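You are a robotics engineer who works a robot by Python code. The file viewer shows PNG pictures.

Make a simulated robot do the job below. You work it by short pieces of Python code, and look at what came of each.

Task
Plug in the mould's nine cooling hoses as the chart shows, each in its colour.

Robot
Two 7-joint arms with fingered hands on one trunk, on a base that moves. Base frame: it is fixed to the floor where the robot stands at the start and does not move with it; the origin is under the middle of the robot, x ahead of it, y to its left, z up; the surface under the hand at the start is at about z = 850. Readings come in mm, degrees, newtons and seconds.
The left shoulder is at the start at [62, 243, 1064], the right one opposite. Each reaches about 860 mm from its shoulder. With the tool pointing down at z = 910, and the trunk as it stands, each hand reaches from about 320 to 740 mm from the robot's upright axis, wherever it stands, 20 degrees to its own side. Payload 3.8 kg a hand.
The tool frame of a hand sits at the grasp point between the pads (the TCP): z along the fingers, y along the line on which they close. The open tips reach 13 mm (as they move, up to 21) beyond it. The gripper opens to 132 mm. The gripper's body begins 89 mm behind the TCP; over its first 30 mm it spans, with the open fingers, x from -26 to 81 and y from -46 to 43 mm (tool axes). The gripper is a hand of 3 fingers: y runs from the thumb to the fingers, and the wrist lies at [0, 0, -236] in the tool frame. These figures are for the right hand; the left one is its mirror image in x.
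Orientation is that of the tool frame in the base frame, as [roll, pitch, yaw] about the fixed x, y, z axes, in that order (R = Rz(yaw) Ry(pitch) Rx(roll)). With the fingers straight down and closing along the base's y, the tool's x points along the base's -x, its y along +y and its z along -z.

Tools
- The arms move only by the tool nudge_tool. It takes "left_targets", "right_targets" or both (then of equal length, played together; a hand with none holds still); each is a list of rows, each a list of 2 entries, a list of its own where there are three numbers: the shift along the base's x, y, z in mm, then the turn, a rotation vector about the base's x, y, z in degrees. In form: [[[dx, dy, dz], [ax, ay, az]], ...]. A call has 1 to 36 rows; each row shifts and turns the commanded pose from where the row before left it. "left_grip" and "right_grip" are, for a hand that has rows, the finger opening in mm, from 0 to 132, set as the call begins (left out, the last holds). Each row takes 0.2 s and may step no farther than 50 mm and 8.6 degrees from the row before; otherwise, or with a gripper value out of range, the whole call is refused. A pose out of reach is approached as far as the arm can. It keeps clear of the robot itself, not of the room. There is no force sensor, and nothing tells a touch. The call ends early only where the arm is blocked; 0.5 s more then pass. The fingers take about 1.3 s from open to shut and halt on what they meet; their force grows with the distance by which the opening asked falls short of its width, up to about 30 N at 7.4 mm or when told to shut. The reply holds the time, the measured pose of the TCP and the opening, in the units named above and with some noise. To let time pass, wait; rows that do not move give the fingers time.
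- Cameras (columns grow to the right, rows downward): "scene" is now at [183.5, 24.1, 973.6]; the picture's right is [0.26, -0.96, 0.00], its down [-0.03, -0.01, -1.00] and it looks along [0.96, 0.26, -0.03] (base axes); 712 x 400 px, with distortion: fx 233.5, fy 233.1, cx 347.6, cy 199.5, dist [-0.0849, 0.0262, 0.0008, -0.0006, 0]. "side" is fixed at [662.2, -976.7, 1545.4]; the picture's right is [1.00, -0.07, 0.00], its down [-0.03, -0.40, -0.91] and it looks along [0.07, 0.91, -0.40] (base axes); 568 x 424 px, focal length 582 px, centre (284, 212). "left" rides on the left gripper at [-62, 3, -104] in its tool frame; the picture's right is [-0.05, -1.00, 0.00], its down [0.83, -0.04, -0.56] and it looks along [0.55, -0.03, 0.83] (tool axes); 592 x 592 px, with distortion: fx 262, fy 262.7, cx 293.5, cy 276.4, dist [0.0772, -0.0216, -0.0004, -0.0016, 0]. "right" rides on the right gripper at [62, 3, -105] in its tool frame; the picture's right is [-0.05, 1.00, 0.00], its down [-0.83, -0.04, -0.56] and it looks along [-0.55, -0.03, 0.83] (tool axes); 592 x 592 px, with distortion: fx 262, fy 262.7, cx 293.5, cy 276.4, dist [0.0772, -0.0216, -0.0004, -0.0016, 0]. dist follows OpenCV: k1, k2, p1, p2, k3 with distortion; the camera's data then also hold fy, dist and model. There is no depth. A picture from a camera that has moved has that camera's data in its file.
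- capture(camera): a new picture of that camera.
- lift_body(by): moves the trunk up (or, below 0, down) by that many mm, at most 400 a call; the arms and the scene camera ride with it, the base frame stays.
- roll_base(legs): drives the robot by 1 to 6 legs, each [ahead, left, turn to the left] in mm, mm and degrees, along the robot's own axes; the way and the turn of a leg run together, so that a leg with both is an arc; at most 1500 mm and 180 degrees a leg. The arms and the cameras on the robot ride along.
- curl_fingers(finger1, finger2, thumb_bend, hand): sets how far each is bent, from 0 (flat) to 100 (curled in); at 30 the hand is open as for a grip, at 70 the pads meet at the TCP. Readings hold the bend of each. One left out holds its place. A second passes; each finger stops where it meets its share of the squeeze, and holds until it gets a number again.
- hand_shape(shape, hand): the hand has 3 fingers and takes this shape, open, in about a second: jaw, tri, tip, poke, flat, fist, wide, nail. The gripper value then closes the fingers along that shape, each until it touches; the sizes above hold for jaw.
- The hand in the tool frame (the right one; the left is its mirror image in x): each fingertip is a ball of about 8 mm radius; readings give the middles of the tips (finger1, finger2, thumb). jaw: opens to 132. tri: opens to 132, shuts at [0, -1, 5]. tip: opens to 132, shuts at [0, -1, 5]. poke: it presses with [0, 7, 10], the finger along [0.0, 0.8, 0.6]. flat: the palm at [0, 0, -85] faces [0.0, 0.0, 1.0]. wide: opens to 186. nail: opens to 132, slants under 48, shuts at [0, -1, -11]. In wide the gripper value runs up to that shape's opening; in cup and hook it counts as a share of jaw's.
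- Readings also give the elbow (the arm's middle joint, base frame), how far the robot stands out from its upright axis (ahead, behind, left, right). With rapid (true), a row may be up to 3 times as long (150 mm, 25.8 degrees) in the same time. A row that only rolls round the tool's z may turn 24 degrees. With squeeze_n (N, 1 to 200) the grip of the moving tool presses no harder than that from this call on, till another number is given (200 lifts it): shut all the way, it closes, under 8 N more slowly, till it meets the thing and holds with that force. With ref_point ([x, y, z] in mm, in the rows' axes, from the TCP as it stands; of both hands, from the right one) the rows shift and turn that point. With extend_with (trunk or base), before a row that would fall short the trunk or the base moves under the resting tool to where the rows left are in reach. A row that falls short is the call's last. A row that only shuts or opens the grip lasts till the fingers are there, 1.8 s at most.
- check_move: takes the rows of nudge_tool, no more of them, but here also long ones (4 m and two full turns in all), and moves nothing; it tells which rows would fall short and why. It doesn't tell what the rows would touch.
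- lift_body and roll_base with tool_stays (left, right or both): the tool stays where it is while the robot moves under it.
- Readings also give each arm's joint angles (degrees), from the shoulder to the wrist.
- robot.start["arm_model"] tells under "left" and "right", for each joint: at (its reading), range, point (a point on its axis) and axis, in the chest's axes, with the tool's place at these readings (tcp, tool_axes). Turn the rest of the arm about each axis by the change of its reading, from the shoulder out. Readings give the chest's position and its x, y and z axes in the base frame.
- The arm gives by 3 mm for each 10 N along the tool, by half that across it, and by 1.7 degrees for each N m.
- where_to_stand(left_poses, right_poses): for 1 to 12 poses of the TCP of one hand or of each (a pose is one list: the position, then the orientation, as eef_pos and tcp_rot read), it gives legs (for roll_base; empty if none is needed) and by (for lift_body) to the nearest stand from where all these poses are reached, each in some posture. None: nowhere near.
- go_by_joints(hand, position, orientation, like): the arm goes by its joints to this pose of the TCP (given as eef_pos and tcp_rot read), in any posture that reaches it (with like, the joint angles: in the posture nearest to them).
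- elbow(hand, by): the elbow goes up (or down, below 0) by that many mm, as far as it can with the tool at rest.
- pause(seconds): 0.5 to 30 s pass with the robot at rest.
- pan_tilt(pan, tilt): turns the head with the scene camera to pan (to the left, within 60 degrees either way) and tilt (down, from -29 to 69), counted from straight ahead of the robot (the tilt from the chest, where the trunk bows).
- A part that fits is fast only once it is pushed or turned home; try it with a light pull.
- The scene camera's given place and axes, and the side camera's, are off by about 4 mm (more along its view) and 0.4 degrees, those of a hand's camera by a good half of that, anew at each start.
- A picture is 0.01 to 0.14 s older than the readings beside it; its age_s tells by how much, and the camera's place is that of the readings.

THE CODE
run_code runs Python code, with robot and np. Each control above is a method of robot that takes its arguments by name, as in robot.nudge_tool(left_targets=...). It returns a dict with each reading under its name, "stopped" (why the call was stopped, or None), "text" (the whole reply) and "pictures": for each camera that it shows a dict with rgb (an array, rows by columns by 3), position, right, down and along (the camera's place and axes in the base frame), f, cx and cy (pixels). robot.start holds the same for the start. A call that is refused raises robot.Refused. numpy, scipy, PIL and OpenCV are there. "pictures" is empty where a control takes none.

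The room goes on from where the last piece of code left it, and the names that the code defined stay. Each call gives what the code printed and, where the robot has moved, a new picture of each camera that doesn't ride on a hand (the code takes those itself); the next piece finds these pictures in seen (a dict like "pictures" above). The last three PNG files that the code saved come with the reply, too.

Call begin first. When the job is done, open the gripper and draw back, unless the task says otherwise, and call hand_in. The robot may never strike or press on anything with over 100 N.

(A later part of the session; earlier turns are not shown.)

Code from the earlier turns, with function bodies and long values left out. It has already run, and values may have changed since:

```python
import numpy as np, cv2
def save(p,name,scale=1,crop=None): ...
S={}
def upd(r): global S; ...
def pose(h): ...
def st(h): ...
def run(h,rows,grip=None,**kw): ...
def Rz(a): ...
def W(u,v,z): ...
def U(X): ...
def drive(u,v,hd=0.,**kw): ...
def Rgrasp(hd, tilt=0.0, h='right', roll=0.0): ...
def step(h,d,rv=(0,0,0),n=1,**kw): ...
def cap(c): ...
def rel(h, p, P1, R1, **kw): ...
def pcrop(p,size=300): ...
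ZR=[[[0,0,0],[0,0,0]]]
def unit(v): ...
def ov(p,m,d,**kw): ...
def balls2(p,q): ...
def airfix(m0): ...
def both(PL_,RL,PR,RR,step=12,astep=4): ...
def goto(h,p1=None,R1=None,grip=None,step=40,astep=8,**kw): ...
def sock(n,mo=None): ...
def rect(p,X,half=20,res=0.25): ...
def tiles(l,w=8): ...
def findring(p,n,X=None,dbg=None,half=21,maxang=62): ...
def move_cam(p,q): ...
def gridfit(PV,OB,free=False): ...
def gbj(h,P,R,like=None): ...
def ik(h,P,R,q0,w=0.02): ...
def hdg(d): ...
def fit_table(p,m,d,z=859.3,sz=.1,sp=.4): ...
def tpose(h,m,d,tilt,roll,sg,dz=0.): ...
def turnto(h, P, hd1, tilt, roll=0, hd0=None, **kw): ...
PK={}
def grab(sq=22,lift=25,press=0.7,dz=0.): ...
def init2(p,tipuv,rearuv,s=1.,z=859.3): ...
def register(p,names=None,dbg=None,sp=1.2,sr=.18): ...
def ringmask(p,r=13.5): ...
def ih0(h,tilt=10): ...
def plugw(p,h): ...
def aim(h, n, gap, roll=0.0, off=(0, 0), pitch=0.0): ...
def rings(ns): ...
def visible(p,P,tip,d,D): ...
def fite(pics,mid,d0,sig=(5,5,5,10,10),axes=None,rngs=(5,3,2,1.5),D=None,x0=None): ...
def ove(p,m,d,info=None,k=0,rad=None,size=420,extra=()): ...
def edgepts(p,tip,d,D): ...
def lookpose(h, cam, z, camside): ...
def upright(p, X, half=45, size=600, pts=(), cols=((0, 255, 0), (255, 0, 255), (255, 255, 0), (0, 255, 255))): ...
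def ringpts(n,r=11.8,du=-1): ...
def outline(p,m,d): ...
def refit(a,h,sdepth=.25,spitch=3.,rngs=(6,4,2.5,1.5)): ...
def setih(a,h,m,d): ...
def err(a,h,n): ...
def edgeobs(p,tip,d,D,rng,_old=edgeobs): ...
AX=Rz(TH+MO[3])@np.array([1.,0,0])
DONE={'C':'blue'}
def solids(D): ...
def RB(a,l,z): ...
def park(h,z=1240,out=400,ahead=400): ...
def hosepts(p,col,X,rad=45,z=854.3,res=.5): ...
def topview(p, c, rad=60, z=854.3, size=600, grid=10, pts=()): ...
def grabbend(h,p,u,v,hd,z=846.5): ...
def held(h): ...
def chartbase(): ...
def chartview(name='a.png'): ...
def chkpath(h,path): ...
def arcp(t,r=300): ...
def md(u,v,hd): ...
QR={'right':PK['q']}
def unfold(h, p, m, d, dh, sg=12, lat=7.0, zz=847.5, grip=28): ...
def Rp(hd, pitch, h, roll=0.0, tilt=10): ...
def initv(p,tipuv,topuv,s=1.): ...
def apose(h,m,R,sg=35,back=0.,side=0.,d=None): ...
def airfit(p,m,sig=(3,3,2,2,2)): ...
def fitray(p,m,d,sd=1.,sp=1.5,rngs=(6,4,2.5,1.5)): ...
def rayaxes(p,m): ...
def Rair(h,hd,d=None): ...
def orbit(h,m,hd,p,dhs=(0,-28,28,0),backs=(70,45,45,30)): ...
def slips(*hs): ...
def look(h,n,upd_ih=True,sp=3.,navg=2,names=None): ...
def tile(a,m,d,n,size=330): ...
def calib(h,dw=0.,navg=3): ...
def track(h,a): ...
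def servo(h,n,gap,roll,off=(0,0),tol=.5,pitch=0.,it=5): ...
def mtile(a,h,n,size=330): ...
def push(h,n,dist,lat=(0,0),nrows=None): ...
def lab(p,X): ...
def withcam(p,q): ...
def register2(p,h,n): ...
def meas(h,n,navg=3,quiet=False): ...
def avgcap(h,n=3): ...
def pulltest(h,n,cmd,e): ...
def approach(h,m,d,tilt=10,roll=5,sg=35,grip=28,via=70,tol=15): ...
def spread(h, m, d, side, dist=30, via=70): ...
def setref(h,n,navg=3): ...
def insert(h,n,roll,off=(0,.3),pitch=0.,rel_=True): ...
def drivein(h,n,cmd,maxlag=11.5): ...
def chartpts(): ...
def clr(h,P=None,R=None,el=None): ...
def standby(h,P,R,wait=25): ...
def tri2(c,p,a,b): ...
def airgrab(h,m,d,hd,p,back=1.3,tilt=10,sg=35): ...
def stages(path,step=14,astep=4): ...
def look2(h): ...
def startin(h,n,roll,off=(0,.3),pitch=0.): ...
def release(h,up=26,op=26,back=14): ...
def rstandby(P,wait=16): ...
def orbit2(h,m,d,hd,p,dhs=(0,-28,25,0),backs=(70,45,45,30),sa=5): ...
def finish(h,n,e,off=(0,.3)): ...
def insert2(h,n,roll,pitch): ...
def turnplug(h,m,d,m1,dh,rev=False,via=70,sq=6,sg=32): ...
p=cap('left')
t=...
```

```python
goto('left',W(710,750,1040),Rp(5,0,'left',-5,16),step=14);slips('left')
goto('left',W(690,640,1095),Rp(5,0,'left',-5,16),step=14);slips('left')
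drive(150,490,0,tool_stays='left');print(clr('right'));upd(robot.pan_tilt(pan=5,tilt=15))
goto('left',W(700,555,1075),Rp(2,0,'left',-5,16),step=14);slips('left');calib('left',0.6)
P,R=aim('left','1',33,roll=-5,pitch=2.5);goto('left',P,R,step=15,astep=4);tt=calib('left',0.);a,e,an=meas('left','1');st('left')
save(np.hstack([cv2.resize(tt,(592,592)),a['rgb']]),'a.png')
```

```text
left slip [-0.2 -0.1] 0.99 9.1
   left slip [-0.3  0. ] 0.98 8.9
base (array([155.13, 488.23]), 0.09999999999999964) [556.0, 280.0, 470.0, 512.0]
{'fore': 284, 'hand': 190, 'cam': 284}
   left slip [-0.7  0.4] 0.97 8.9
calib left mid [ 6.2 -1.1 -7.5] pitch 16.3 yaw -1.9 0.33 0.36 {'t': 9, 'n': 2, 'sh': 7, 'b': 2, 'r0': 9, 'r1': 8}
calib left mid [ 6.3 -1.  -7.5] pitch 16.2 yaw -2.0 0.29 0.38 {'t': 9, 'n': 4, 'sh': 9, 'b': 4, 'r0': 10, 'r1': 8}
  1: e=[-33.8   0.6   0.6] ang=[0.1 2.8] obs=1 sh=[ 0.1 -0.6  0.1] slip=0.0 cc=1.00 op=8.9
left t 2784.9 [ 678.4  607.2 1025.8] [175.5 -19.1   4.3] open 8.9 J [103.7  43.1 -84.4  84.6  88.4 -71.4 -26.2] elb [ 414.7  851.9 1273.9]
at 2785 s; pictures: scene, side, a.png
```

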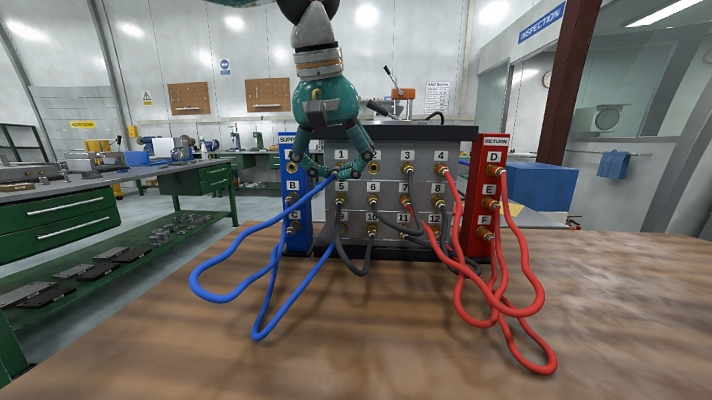

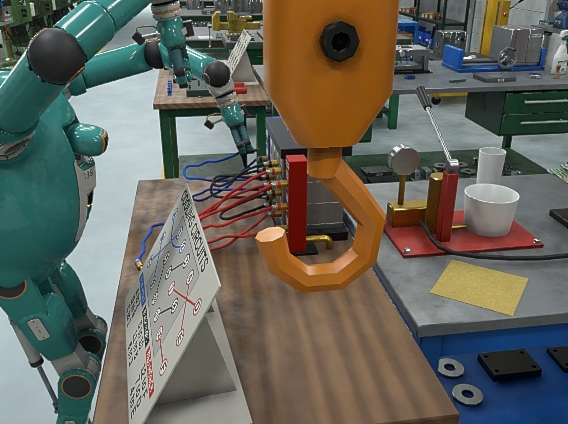

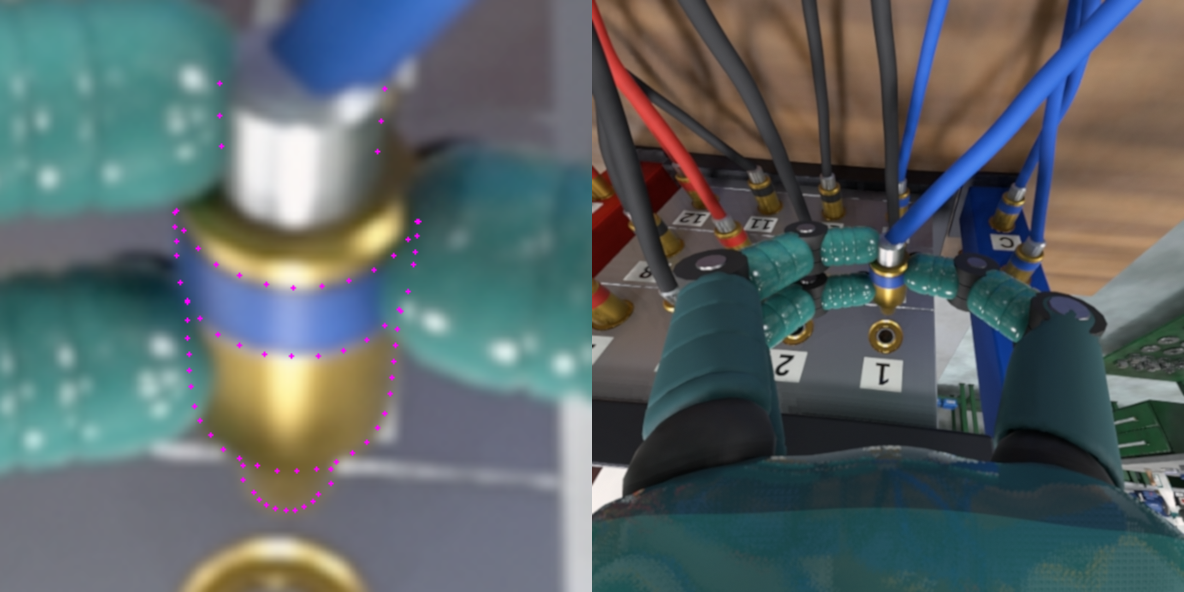

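```python
calib('left',0.6);res,cmd,e,t=insert2('left','1',-5,2.);print(res);save(tiles(t,5),'a.png')
```

```text
calib left mid [ 6.7 -1.  -7. ] pitch 16.1 yaw -2.1 0.29 0.36 {'t': 9, 'n': 4, 'sh': 10, 'b': 4, 'r0': 9, 'r1': 8}
  1: e=[-33.3   0.6   0.3] ang=[0.2 2.8] obs=1 sh=[ 0.1 -0.6  0.1] slip=0.0 cc=1.00 op=8.9
  1: e=[-12.6  -0.1   1.7] ang=[0.1 1.7] obs=1 sh=[ 0.5 -0.2  0.9] slip=-0.3 cc=0.28 op=8.9
ref ['1'] [ 0.56 -0.39  1.04 -0.   -0.02 -0.01] 0.0
  1: e=[-12.9  -0.1   2. ] ang=[0.1 1.7] obs=1,L sh=[0. 0. 0.] slip=-0.6 cc=0.33 op=8.9
  1: e=[-1.1 -0.3 -0.9] ang=[0.1 2.1] obs=L sh=[-0.2 -0.1 -1.2] slip=-2.4 cc=0.59 op=8.9
  1: e=[-3.2 -0.1  0.4] ang=[0.2 2. ] obs=L sh=[-0.2 -0.3 -0.9] slip=-2.2 cc=0.44 op=8.9
lined up by kinematics
  1: e=[ 2.9 -0.7  3.9] ang=[0.  2.1] obs= sh=[0. 0. 0.] slip=-2.4 cc=0.53 op=8.8
  1: e=[ 5.2 -0.1  1.7] ang=[0.  1.9] obs= sh=[0. 0. 0.] slip=-1.5 cc=0.57 op=9.1
     cmd 6.8 lag 1.6
  1: e=[ 8.3 -0.4  1.5] ang=[-0.   1.9] obs= sh=[0. 0. 0.] slip=-1.3 cc=0.53 op=8.4
     cmd 10.3 lag 2.0
  1: e=[11.   0.2  0.9] ang=[-0.   1.8] obs=L sh=[-0.1 -0.3 -0.4] slip=-1.2 cc=0.42 op=8.6
     cmd 13.8 lag 2.8
  1: e=[11.8 -0.2  0.9] ang=[0.2 1.8] obs=L sh=[-0.2 -0.1 -1.3] slip=-2.4 cc=0.45 op=8.5
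     cmd 17.3 lag 5.5
  1: e=[12.7  0.2  1.9] ang=[0.  1.8] obs= sh=[0. 0. 0.] slip=-2.4 cc=0.53 op=8.5
     cmd 19.8 lag 7.1
  1: e=[18.4  0.5  1.6] ang=[0.1 1.9] obs= sh=[0. 0. 0.] slip=-2.2 cc=0.55 op=8.6
     cmd 22.3 lag 3.9
  1: e=[18.5  0.5  1.6] ang=[0.1 1.8] obs= sh=[0. 0. 0.] slip=-2.1 cc=0.46 op=8.6
     cmd 24.8 lag 6.2
  1: e=[18.7  0.6  1.6] ang=[0.1 1.8] obs= sh=[0. 0. 0.] slip=-2.7 cc=0.46 op=9.1
     cmd 27.3 lag 8.6
seat
  1: e=[16.2 -0.1  2.3] ang=[0.  2.1] obs= sh=[0. 0. 0.] slip=-2.0 cc=0.41 op=8.7
pull test 18.7 -> 16.2 CAME OUT
out
at 2813 s; pictures: scene, side, a.png
```

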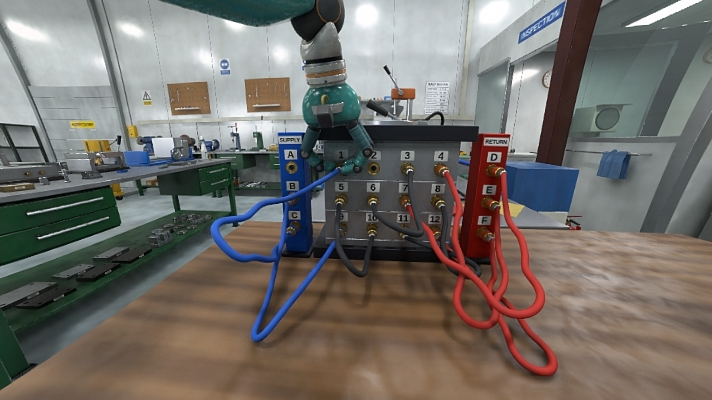

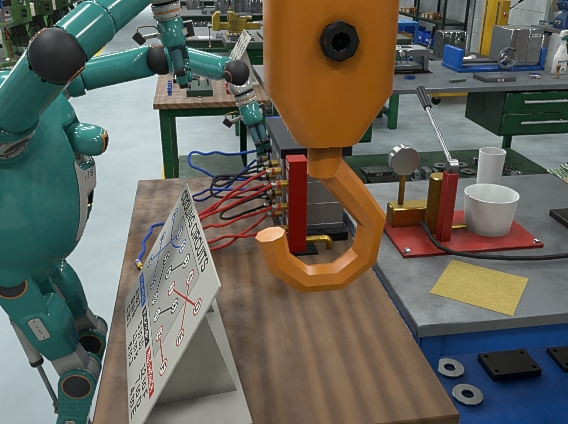

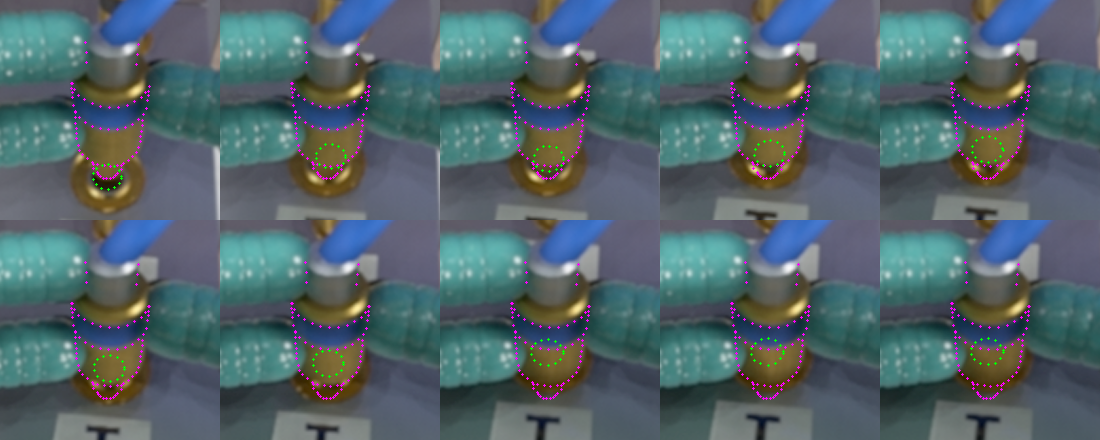

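```python
def recheck(h,n):
    a,e,an=meas(h,n);t=[mtile(a,h,n,330)];print(U(a['tp']).round(1))
    a,e,an=push(h,n,-2.);t.append(mtile(a,h,n,330));print(U(a['tp']).round(1))
    a,e,an=push(h,n,5.);t.append(mtile(a,h,n,330));print(U(a['tp']).round(1));save(tiles(t,3),'a.png')
recheck('left','1')
```

```text
1: e=[16.2 -0.1  2.3] ang=[0.  2.1] obs= sh=[0. 0. 0.] slip=-1.3 cc=0.48 op=8.7
[ 775.7  547.5 1028.1]
  1: e=[15.9 -0.   2.3] ang=[0.1 2.1] obs= sh=[0. 0. 0.] slip=-1.2 cc=0.47 op=8.6
[ 775.5  547.5 1028. ]
  1: e=[16.8  0.3  2.2] ang=[0.1 1.9] obs= sh=[0. 0. 0.] slip=-1.3 cc=0.45 op=8.6
[ 776.4  547.8 1028. ]
at 2817 s; pictures: scene, side, a.png
```

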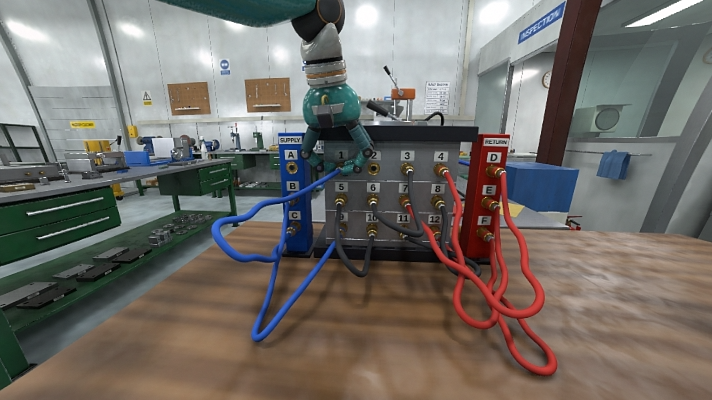

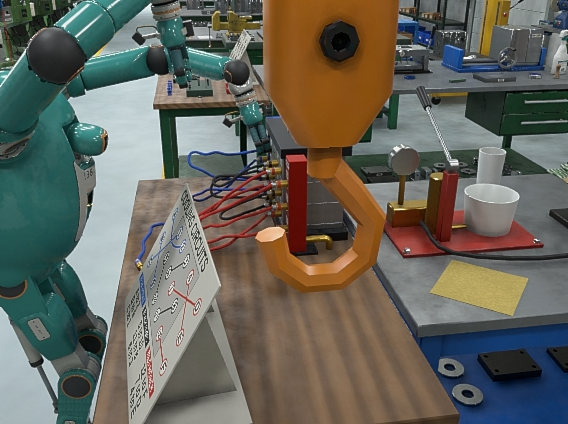

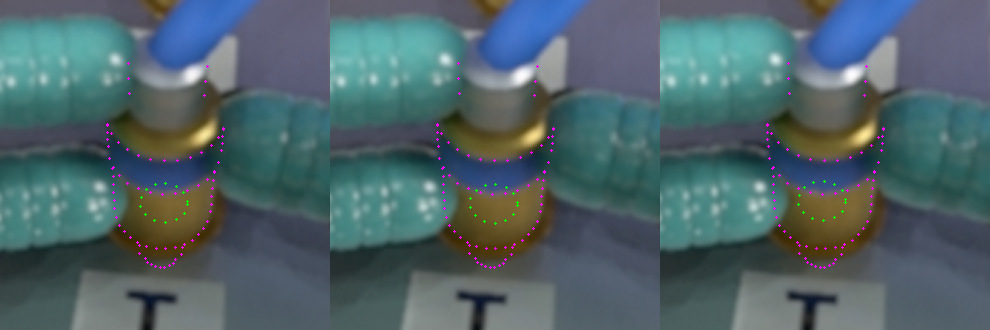

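```python
DONE['1']='blue';release('left');goto('left',W(620,560,1200),Rp(0,0,'left',-5),step=30,grip=40)
goto('right',RB(330,-380,1330),Rgrasp(0,30,'right'),step=35)
drive(40,260,0);upd(robot.pan_tilt(pan=5,tilt=30));print(clr('right'))
goto('left',W(450,300,1080),Rgrasp(-70,20,'left'),step=30,grip=90);st('left');print(clr('left'))
p=cap('left');save(np.hstack([topview(p,(470,330),170,854,592,20),p['rgb']]),'a.png')
```

```text
!! SHORT right 7.0 0.3 [128.8, 106.6, -65.2, 109.7, 112.3, -108.0, -52.4]
base (array([ 38.11, 265.87]), -0.20000000000000018) [484.0, 280.0, 410.0, 603.0]
{'fore': 470, 'hand': 273, 'cam': 403}
left t 2832.1 [ 425.   336.5 1082.2] [180.  -20.3 -65.6] open 89.2 J [ 98.9  57.  -67.6 112.7 102.1 -74.4 -81.6] elb [ 278.2  687.  1274.7]
{'fore': 294, 'hand': 159, 'cam': 290}
at 2832 s; pictures: scene, side, a.png
```

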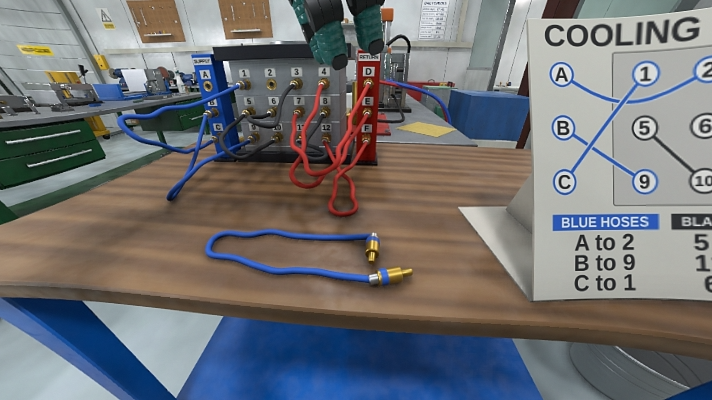

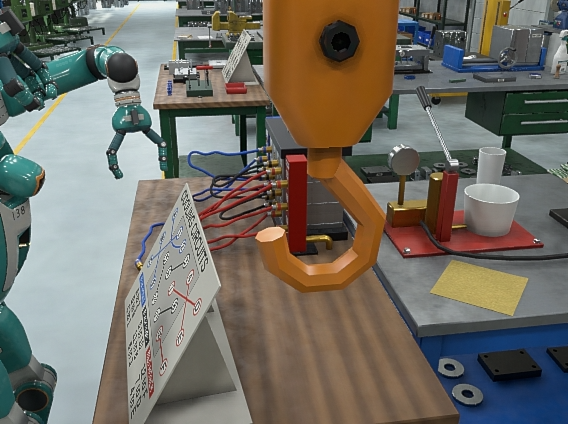

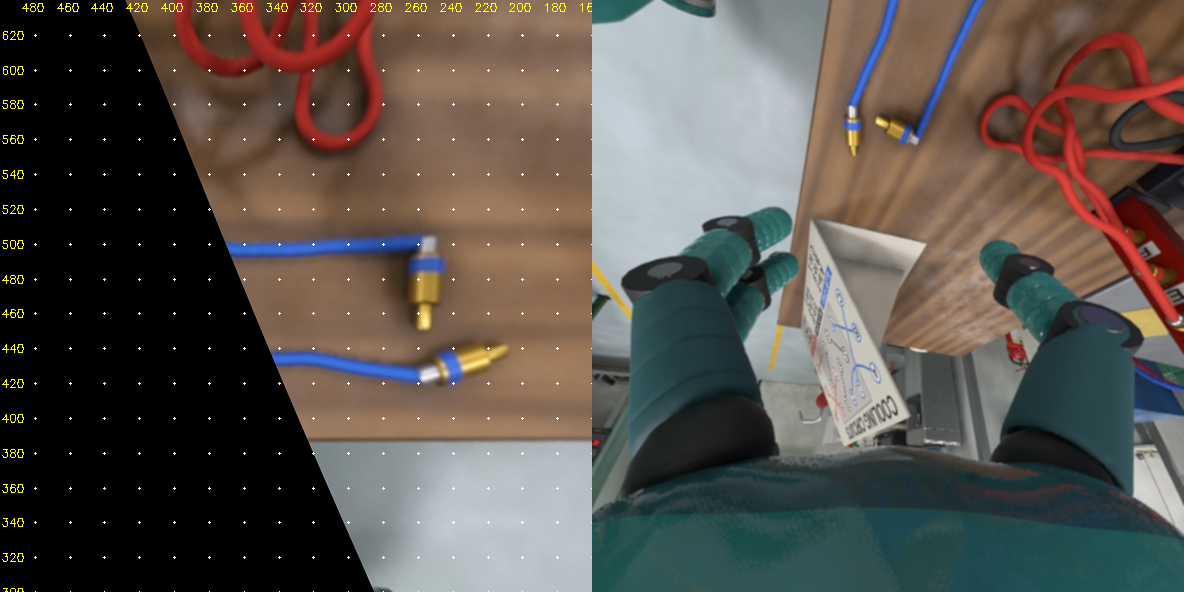

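```python
goto('left',W(470,270,1000),Rgrasp(-2,0,'left'),step=30,grip=40);upd(robot.hand_shape(shape='jaw',hand='left'));run('left',ZR,grip=25);print(clr('left'))
t=turnplug('left',*md(481,256,178),W(520,228,859.3),90,rev=True,sg=30);st('left');print(clr('left'))
goto('left',W(505,260,1000),Rgrasp(0,0,'left'),step=25);goto('left',W(510,250,1000),Rgrasp(-88,10,'left'),step=25)
p=cap('left');t.append(topview(p,(490,250),110,854,330,20));save(tiles(t,3),'a.png');st('left');print(clr('left'))
```

```text
{'fore': 160, 'hand': 108, 'cam': 178}
hi [478.3 258.6 859.2] -183.3 0.39
14.9
left t 2851.6 [497.6 268.1 927.1] [179.7   0.1  91.1] open 27.6 J [ 99.3  23.7 -85.7  73.7  97.2 -79.   65.6] elb [ 345.9  520.9 1216.6]
{'fore': 73, 'hand': 59, 'cam': 23}
left t 2857.0 [486.3 292.2 999.5] [-180.    -9.9  -83.5] open 27.6 J [  95.7   35.9  -71.8   86.4   96.9  -82.3 -108. ] elb [ 336.2  589.8 1223.1]
{'fore': 163, 'hand': 90, 'cam': 201}
at 2857 s; pictures: scene, side, a.png
```

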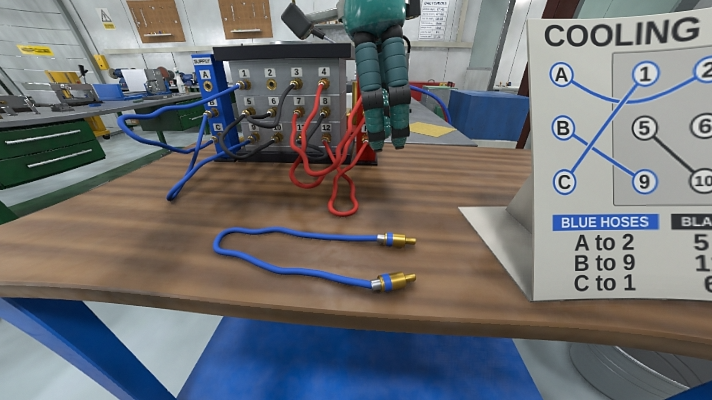

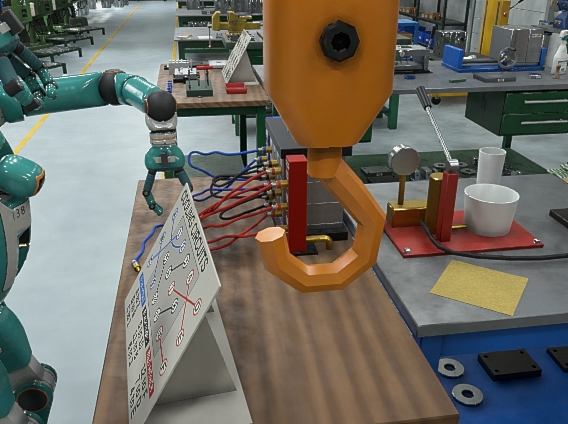

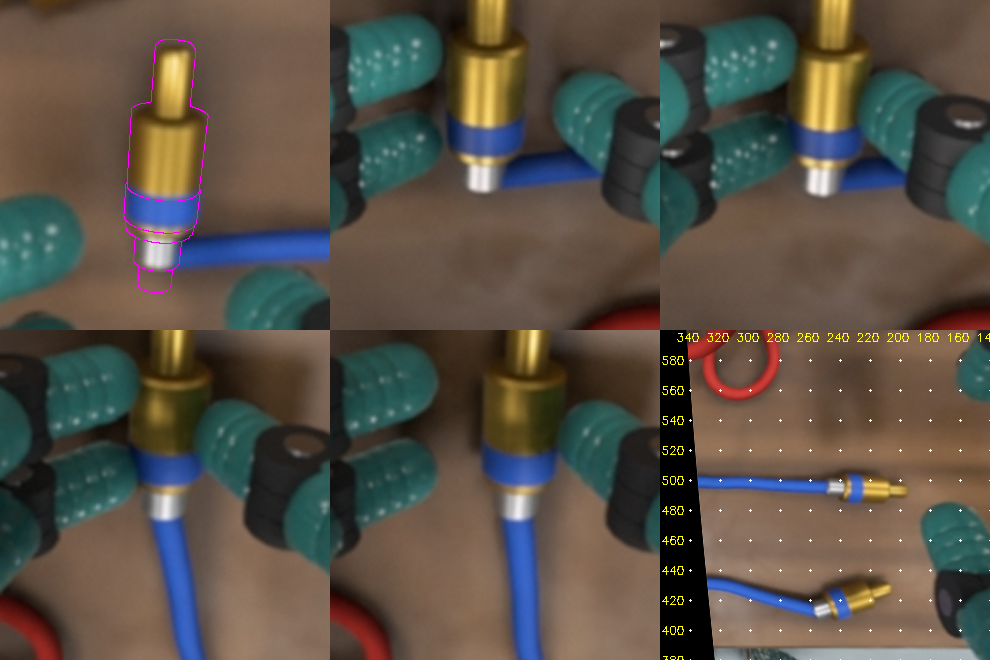

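```python
upd(robot.hand_shape(shape='nail',hand='left'));run('left',ZR,grip=40)
t=approach('left',*md(495,225,-93),15,5,34.5);st('left');print(clr('left'))
if PK:
    t+=grab(sq=23,lift=25);QR['left']=PK['q'];ih0('left',15);upd(robot.pause(seconds=1));slips('left');t.append(calib('left',1.5))
save(tiles(t,3),'a.png')
```

```text
hi [495.2 228.4 859.2] -92.7 0.33
lo [495.2 229.1 859.1] -92.6 0.39
left t 2862.6 [475.5 269.2 875. ] [175.  -15.1 -86.8] open 29.7 J [  83.8   30.2  -76.4   81.2   93.6  -71.1 -116.9] elb [ 332.2  581.  1145.9]
{'fore': 125, 'hand': 89, 'cam': 193}
at [494.99 227.59 859.16] -92.7 0.35 z 854.0 852.7
z 850.2 10.1 [[-12.0, 11.9, -11.0], [11.9, 12.5, -11.2], [0.0, -15.4, -12.1]]
9.8 [[-12.0, 11.9, -11.0], [12.8, 11.9, -11.0], [0.0, -15.4, -12.1]]
   left slip [0. 0.] 1.0 9.8
calib left mid [ 5.8 -1.4 -8. ] pitch 9.3 yaw -4.6 0.29 0.47 {'t': 9, 'n': 2, 'sh': 11, 'b': 3, 'r0': 7, 'r1': 8}
at 2872 s; pictures: scene, side, a.png
```

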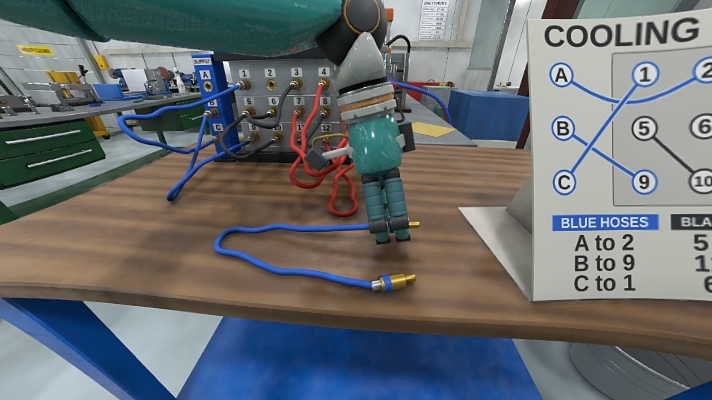

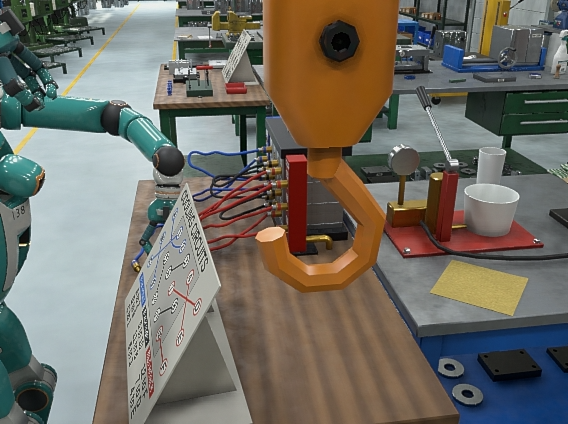

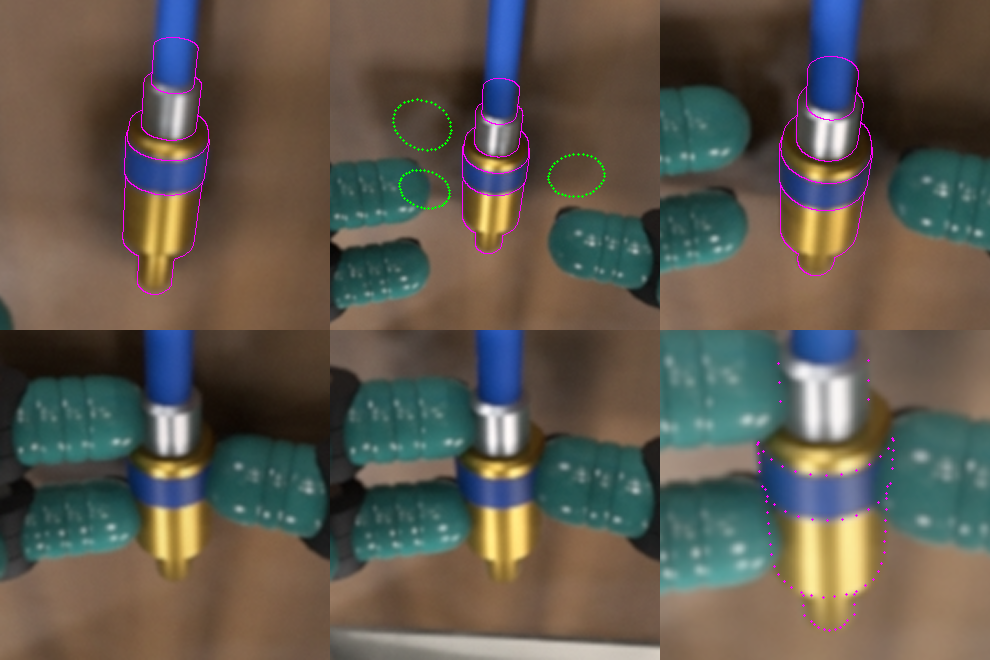

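```python
path=[(W(505,265,990),Rp(-88,10,'left',-5)),(W(520,310,1170),Rp(-75,32,'left',-5)),(W(530,300,1310),Rp(-60,58,'left',-5)),(W(550,330,1430),Rp(-50,70,'left',-5)),(W(570,450,1530),Rp(-38,75,'left',-5))]
print(chkpath('left',path)[:30])
for P,R in path:
    goto('left',P,R,step=11,astep=3);slips('left');print(S['left_joint angles'])
    if S['left_opening']<7.5: break
else:
    drive(90,420,0,tool_stays='left');goto('left',W(610,640,1530),Rp(-30,75,'left',-5),step=10,astep=3)
    drive(142,592,0,tool_stays='left');goto('left',W(630,640,1545),Rp(-30,75,'left',-5),step=5);st('left');slips('left')
    upd(robot.pan_tilt(pan=5,tilt=16));upd(robot.pause(seconds=3))
```

```text
every row is in reach
left fin
   left slip [-0.2 -0.5] 0.99 9.8
[88.6, 41.2, -67.4, 88.4, 101.6, -77.4, -114.0]
   left slip [-0.5 -0.3] 0.94 9.8
[88.7, 59.7, -51.3, 96.1, 115.2, -70.6, -108.0]
   left slip [ 0.1 -0.3] 0.88 9.8
[89.4, 67.0, -42.9, 104.5, 109.9, -48.9, -89.7]
   left slip [-0.  -0.1] 0.85 9.8
[97.7, 70.8, -41.8, 100.0, 104.1, -43.8, -80.0]
   left slip [-0.4 -0. ] 0.84 9.8
[103.3, 76.6, -37.6, 86.0, 105.8, -52.4, -84.3]
base (array([ 92.  , 417.26]), -0.20000000000000018) [502.0, 280.0, 492.0, 604.0]
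base (array([143.73, 592.52]), 0.09999999999999964) [488.0, 280.0, 496.0, 604.0]
!! SHORT left 6.9 0.5 [119.9, 65.1, -47.7, 97.8, 75.6, -58.9, -45.7]
left t 2903.9 [ 571.7  688.1 1550.6] [165.9 -85.4 -16.1] open 9.8 J [119.9  65.1 -47.7  97.8  75.6 -58.9 -45.7] elb [ 295.3 1027.9 1378.8]
   left slip [-0.3  0.2] 0.85 9.8
at 2908 s; pictures: scene, side
```

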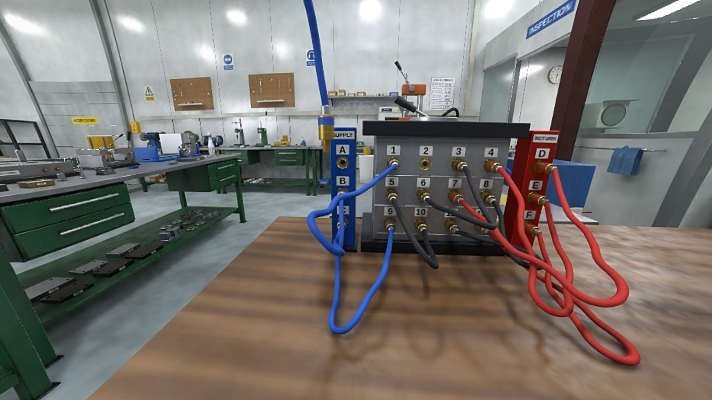

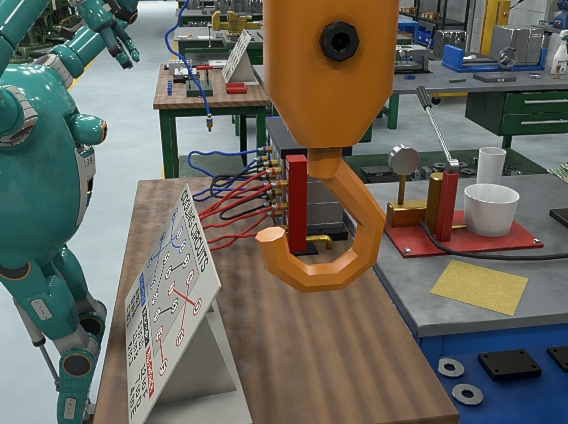

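```python
c,p=rstandby(W(565,525,1096),wait=25)
```

```text
{'fore': 139, 'hand': 171, 'cam': 327}
{'fore': 99, 'hand': 136, 'cam': 296}
right t 2915.3 [ 521.4  569.3 1095.1] [179.7 -80.   79.8] open 37.6 J [ 50.9  74.8 -47.5 121.7 145.  -20.7  24.4] elb [ 306.2   92.9 1142.4]
   left slip [-0.3  0.3] 0.85 9.8
at 2940 s; pictures: scene, side, b.png
```

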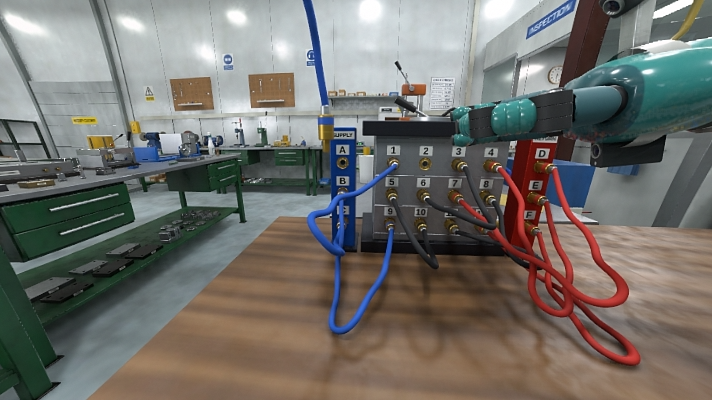

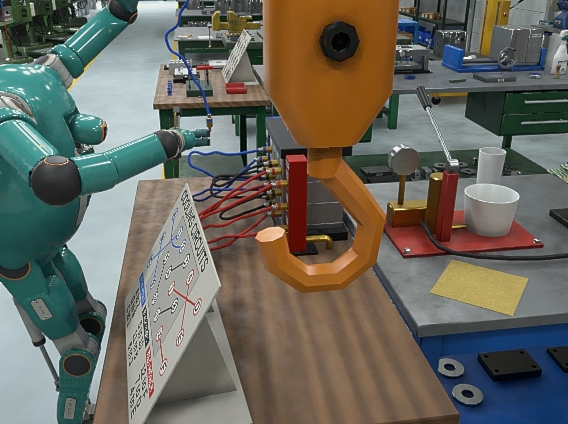

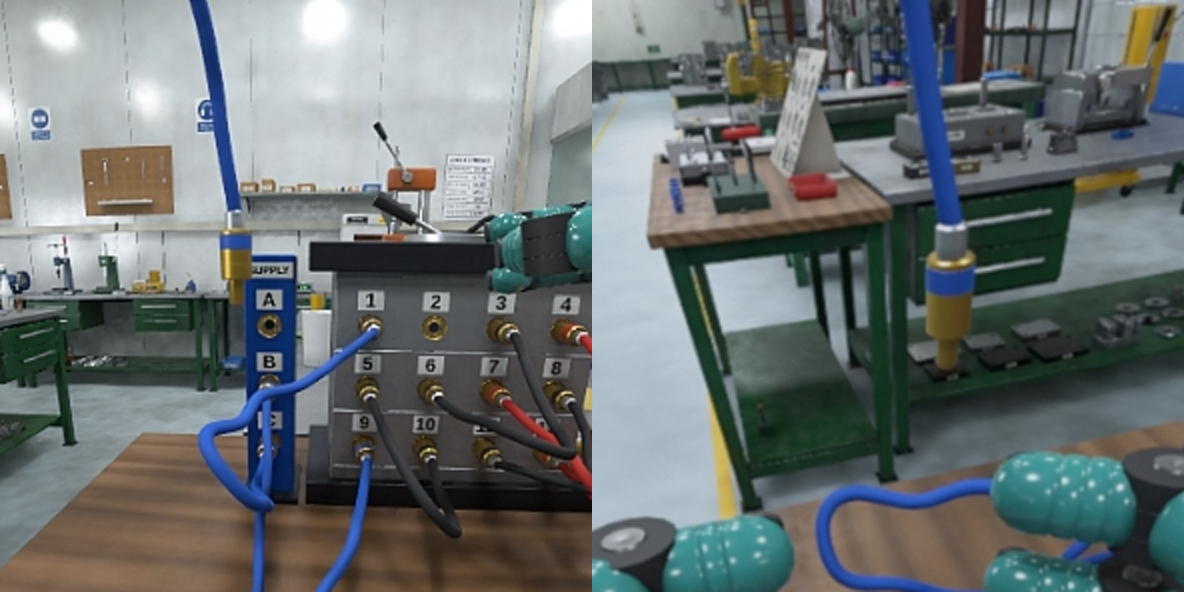

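```python
m=tri2(c,p,(236,257),(950,302))
m,d,p,t=orbit('right',m,-105,p,dhs=(0,-30,22,0));print(clr('right'))
if m is not None:
    t=t[4:]+airgrab('right',m,d,-105,p,back=0.8,tilt=14,sg=35);slips('left')
save(tiles(t,4),'a.png')
```

```text
tri [ 626.1  647.  1096.4] [1.6, 1.6]
0 70 [ 625.4  646.7 1095.6] [-1.  -1.3] 0.41 0.54 73 True
-30 45 [ 626.5  646.3 1095.8] [-0.7 -1.4] 0.6 0.46 81 True
22 45 [ 624.9  644.8 1096.1] [ 0.  -0.6] 0.65 0.39 68 True
0 30 [ 624.6  645.8 1097.7] [ 0.3 -0.5] 0.62 0.46 75 True
rays [ 624.9  645.  1096.9]
all [ 625.   644.9 1097.1] [-0.2 -0.5] 0.71 294
{'fore': 84, 'hand': 231, 'cam': 399}
pose err [ 0.1 -1.1  0.6]
seen [-4.7 -2.1 -8. ] [-0.97 -0.    0.23] 80
9.9 [[12.5, 12.3, -10.8], [-11.9, 12.4, -10.8], [-0.2, -16.0, -11.9]]
8.6 [[11.5, 12.0, -9.6], [-11.9, 12.4, -10.8], [-0.2, -14.0, -11.7]]
creep [-0.   -0.02] 0.9990530225299701 8.6
   left slip [-0.3  0.3] 0.85 9.8
at 2961 s; pictures: scene, side, a.png
```

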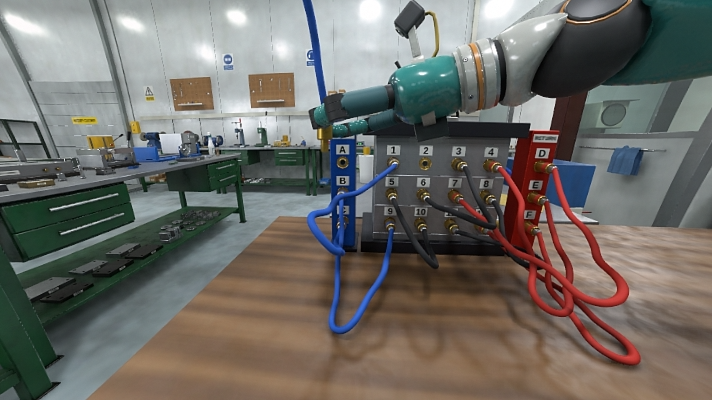

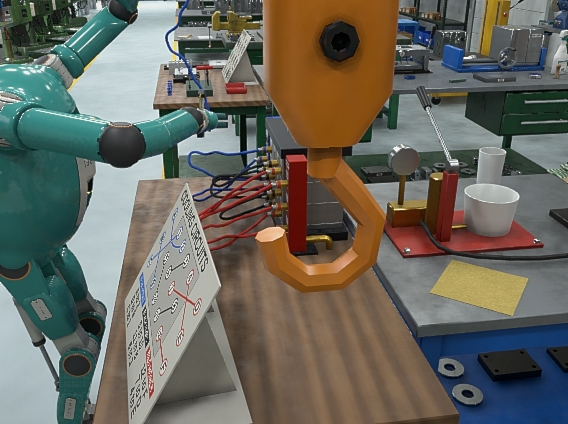

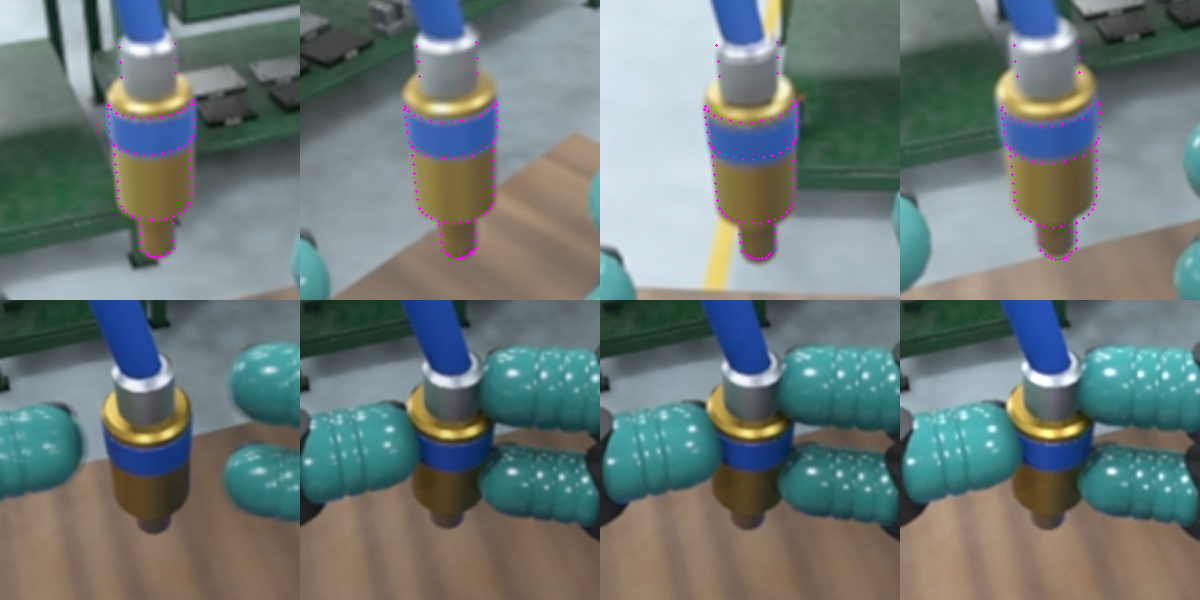

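```python
run('right',ZR,grip=30);upd(robot.pause(seconds=14));p=avgcap('right',3)
m2,d2,i=fitray(p,m,d,sd=.2);print(U(m).round(1),U(m2).round(1),i['n'])
t=airgrab('right',(m+m2)/2,d,-105,p,back=-0.2,tilt=13,sg=34.5);slips('left')
save(tiles(t,4),'a.png')
```

```text
[ 625.   644.9 1097.1] [ 625.   644.8 1097.1] 78
pose err [-1.2  0.1  0.5]
seen [-5.  -1.5 -8.8] [-0.98  0.    0.22] 79
11.1 [[11.9, 11.9, -10.3], [-11.7, 12.6, -11.6], [0.6, -15.5, -13.5]]
9.5 [[12.0, 11.8, -10.4], [-11.7, 12.6, -11.6], [0.5, -15.1, -11.7]]
creep [0.05 0.  ] 0.999219226887113 9.5
   left slip [-0.3  0.3] 0.85 9.8
at 2985 s; pictures: scene, side, a.png
```

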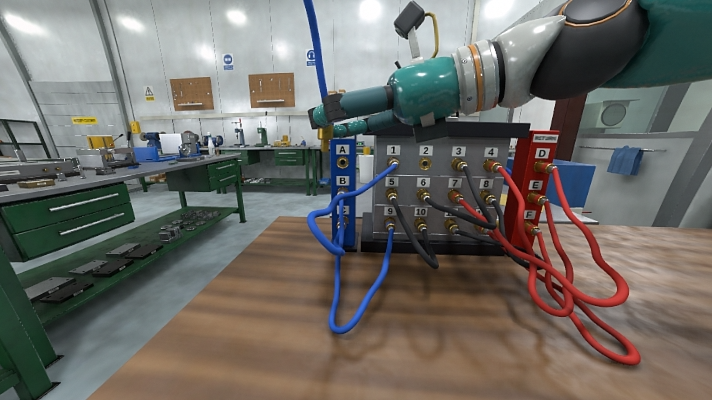

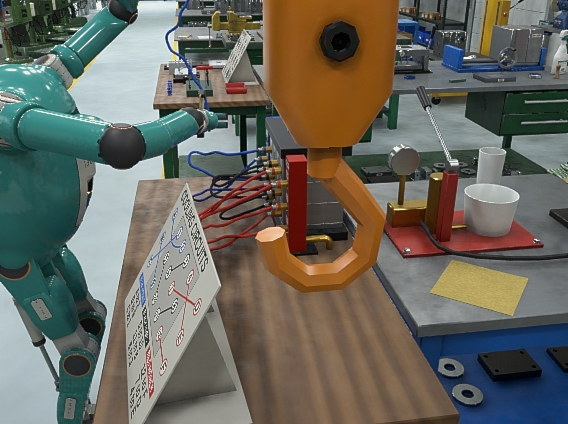

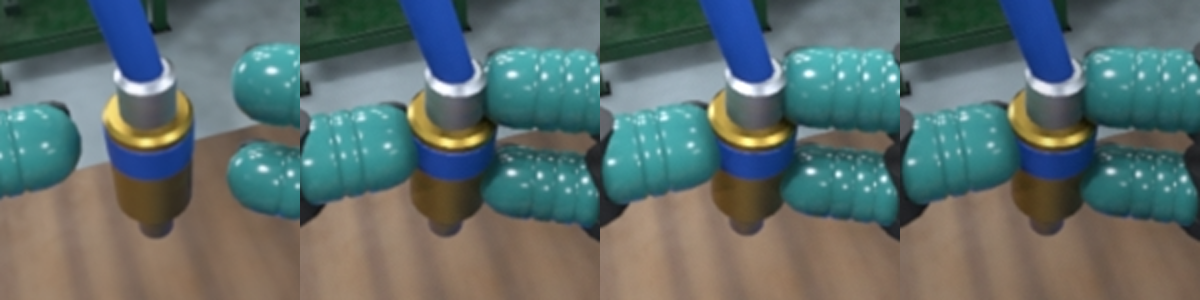

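```python
ok=stages([(W(625,720,1500),Rp(10,65,'left',-5),W(610,590,1135),Rp(-95,-65,'right',0,13)),
 (W(610,780,1380),Rp(40,45,'left',-5),W(600,500,1160),Rp(-85,-35,'right',0,13)),
 (W(605,790,1220),Rp(55,10,'left',-5),W(600,440,1180),Rp(-62,0,'right',5,13)),
 (W(650,700,1160),Rp(22,5,'left',-5),W(650,460,1170),Rp(-28,5,'right',5,13))]);print(ok,clr('right'))
if ok:
    drive(150,570,0,tool_stays='both');slips();upd(robot.pan_tilt(pan=0,tilt=12));upd(robot.pause(seconds=1))
    calib('left',1.0);P,R=aim('left','A',35,roll=-5,pitch=3.)
    ok=stages([(P+[0,0,55]-20*AX,R,W(680,470,1140),Rp(-20,0,'right',5,13))]);goto('left',P,R,step=15);tt=calib('left',0.);a,e,an=meas('left','A');st('left')
    save(np.hstack([cv2.resize(tt,(592,592)),a['rgb']]),'a.png')
```

```text
left slip [0.4 0.1] 0.84 9.8   right slip [1.1 0.3] 0.85 9.1
   left slip [-0.3 -0.3] 0.88 9.8   right slip [0.8 0.1] 0.81 9.0
   left slip [-0.5 -0.3] 0.98 9.7   right slip [0.4 0.3] 0.91 9.0
   left slip [-0.4 -0.6] 0.96 9.7   right slip [0.4 0.8] 0.74 9.0
True {'fore': 238, 'hand': 311, 'cam': 385}
base (array([147.08, 564.85]), 0.0) [540.0, 280.0, 446.0, 416.0]
   left slip [-0.3 -0.5] 0.96 9.7   right slip [0.4 0.8] 0.75 9.0
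calib left mid [ 6.2 -1.3 -7.1] pitch 9.3 yaw -3.7 0.36 0.34 {'t': 9, 'n': 6, 'sh': 11, 'b': 3, 'r0': 6, 'r1': 8}
   left slip [ 0.1 -0.3] 0.91 9.7   right slip [0.7 1. ] 0.81 8.7
calib left mid [ 6.4 -1.2 -7.1] pitch 9.0 yaw -4.0 0.34 0.35 {'t': 9, 'n': 6, 'sh': 12, 'b': 5, 'r0': 9, 'r1': 8}
  A: e=[-33.5  -1.3   0.7] ang=[0.2 3. ] obs=A,2 sh=[-0.1 -0.8  0.6] slip=-0.0 cc=1.00 op=9.7
left t 3007.7 [ 669.7  699.5 1026.9] [175.8 -12.4   1.6] open 9.7 J [104.   42.1 -86.2  75.3  98.4 -73.9 -38.8] elb [ 402.6  919.2 1272.4]
at 3008 s; pictures: scene, side, a.png
```

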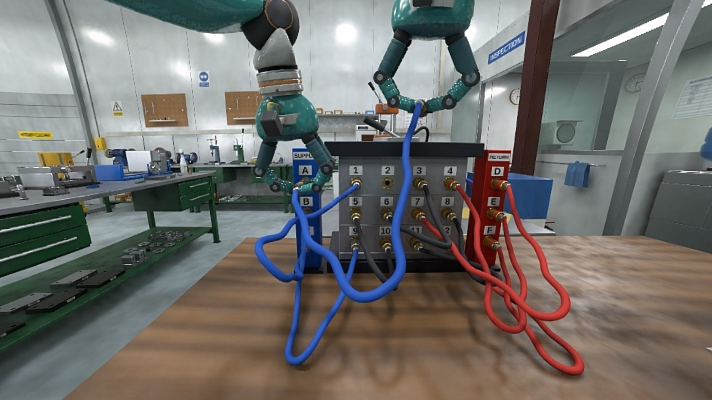

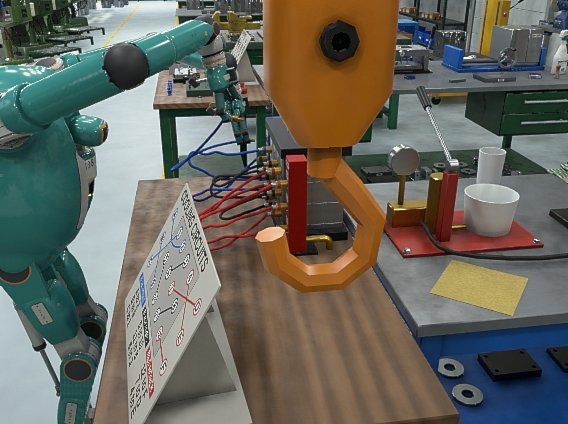

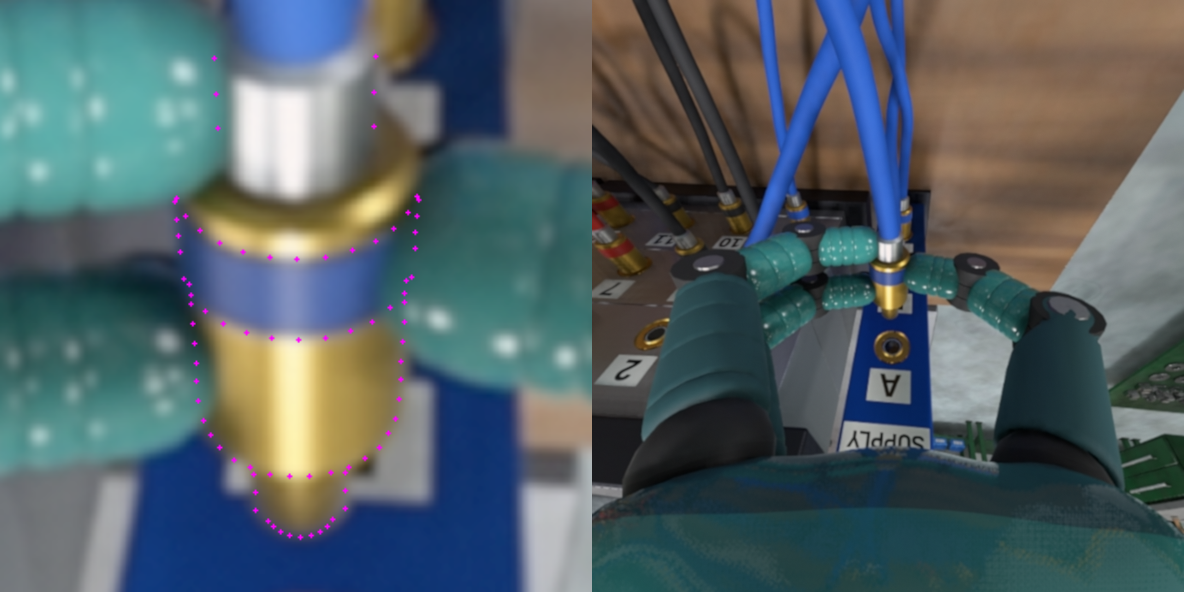

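```python
def pulltest(h,n,cmd,e):
    d0=e[0];a,e1,an=push(h,n,-(cmd-e[0])-4.0);a,e2,an=push(h,n,-2.);ok=e2[0]>e1[0]-1.3 and e2[0]>14.3;print('pull test',round(d0,1),'->',round(e1[0],1),round(e2[0],1),'HOLDS' if ok else 'DOUBT')
    step(h,AX*5);return ok,a
P,R=aim('left','A',30,roll=3,pitch=4.5);goto('left',P,R,step=10,astep=3)
res,cmd,e,t=insert2('left','A',3,4.5);print(res);slips('right');save(tiles(t,5),'a.png')
```

```text
A: e=[-29.7  -0.3   0.6] ang=[0.3 4.8] obs=A,2 sh=[0.2 0.1 0.4] slip=0.2 cc=0.94 op=9.7
  A: e=[-14.   -0.8  -0.7] ang=[-0.1  4.2] obs=A sh=[ 0.1 -0.8  0.1] slip=0.1 cc=0.92 op=9.7
ref ['A'] [ 0.17 -0.74  0.13 -0.   -0.   -0.01] 0.0
  A: e=[-14.   -0.6  -0.5] ang=[-0.   4.2] obs=A,L sh=[-0.  0. -0.] slip=0.1 cc=0.92 op=9.7
  A: e=[-2.2  0.   0.4] ang=[0.  4.7] obs=L sh=[-0.3  0.5 -0.9] slip=0.0 cc=0.00 op=9.7
  A: e=[5.3 0.  0.4] ang=[-0.   4.8] obs=L sh=[0.1 0.3 0.4] slip=0.0 cc=0.00 op=9.7
  A: e=[ 6.7 -0.1  0.7] ang=[0.  4.6] obs=L sh=[ 0.1 -0.4  0.2] slip=0.0 cc=0.00 op=9.4
     cmd 8.8 lag 2.1
  A: e=[10.8 -0.2  0.6] ang=[-0.   4.5] obs=L sh=[-0.1 -0.7 -0.2] slip=0.0 cc=0.00 op=9.4
     cmd 12.3 lag 1.5
  A: e=[11.6 -0.5  1. ] ang=[0.1 4.4] obs=L sh=[-0.2  0.3 -0.4] slip=0.0 cc=0.00 op=9.4
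     cmd 15.8 lag 4.2
  A: e=[13.7  0.2 -0.1] ang=[-0.1  4.4] obs= sh=[0. 0. 0.] slip=0.0 cc=0.00 op=9.4
     cmd 19.3 lag 5.6
  A: e=[16.9 -1.8  1.5] ang=[-0.2  4.6] obs= sh=[0. 0. 0.] slip=0.0 cc=0.00 op=9.4
     cmd 21.8 lag 4.8
  A: e=[17.1 -0.5  1.8] ang=[-0.1  4.4] obs=L sh=[-0.2  0.4 -0.3] slip=0.0 cc=0.00 op=9.4
     cmd 24.3 lag 7.2
seat
  A: e=[16.3  0.   2.3] ang=[0.1 4.9] obs=L sh=[0.1 0.8 0.4] slip=-0.6 cc=0.48 op=8.4
  A: e=[16.   0.1  2.2] ang=[0.1 5. ] obs=L sh=[0.1 0.8 0.5] slip=0.0 cc=0.00 op=8.3
pull test 17.1 -> 16.3 16.0 HOLDS
seat
   right slip [0.6 1. ] 0.8 8.7
at 3032 s; pictures: scene, side, a.png
```

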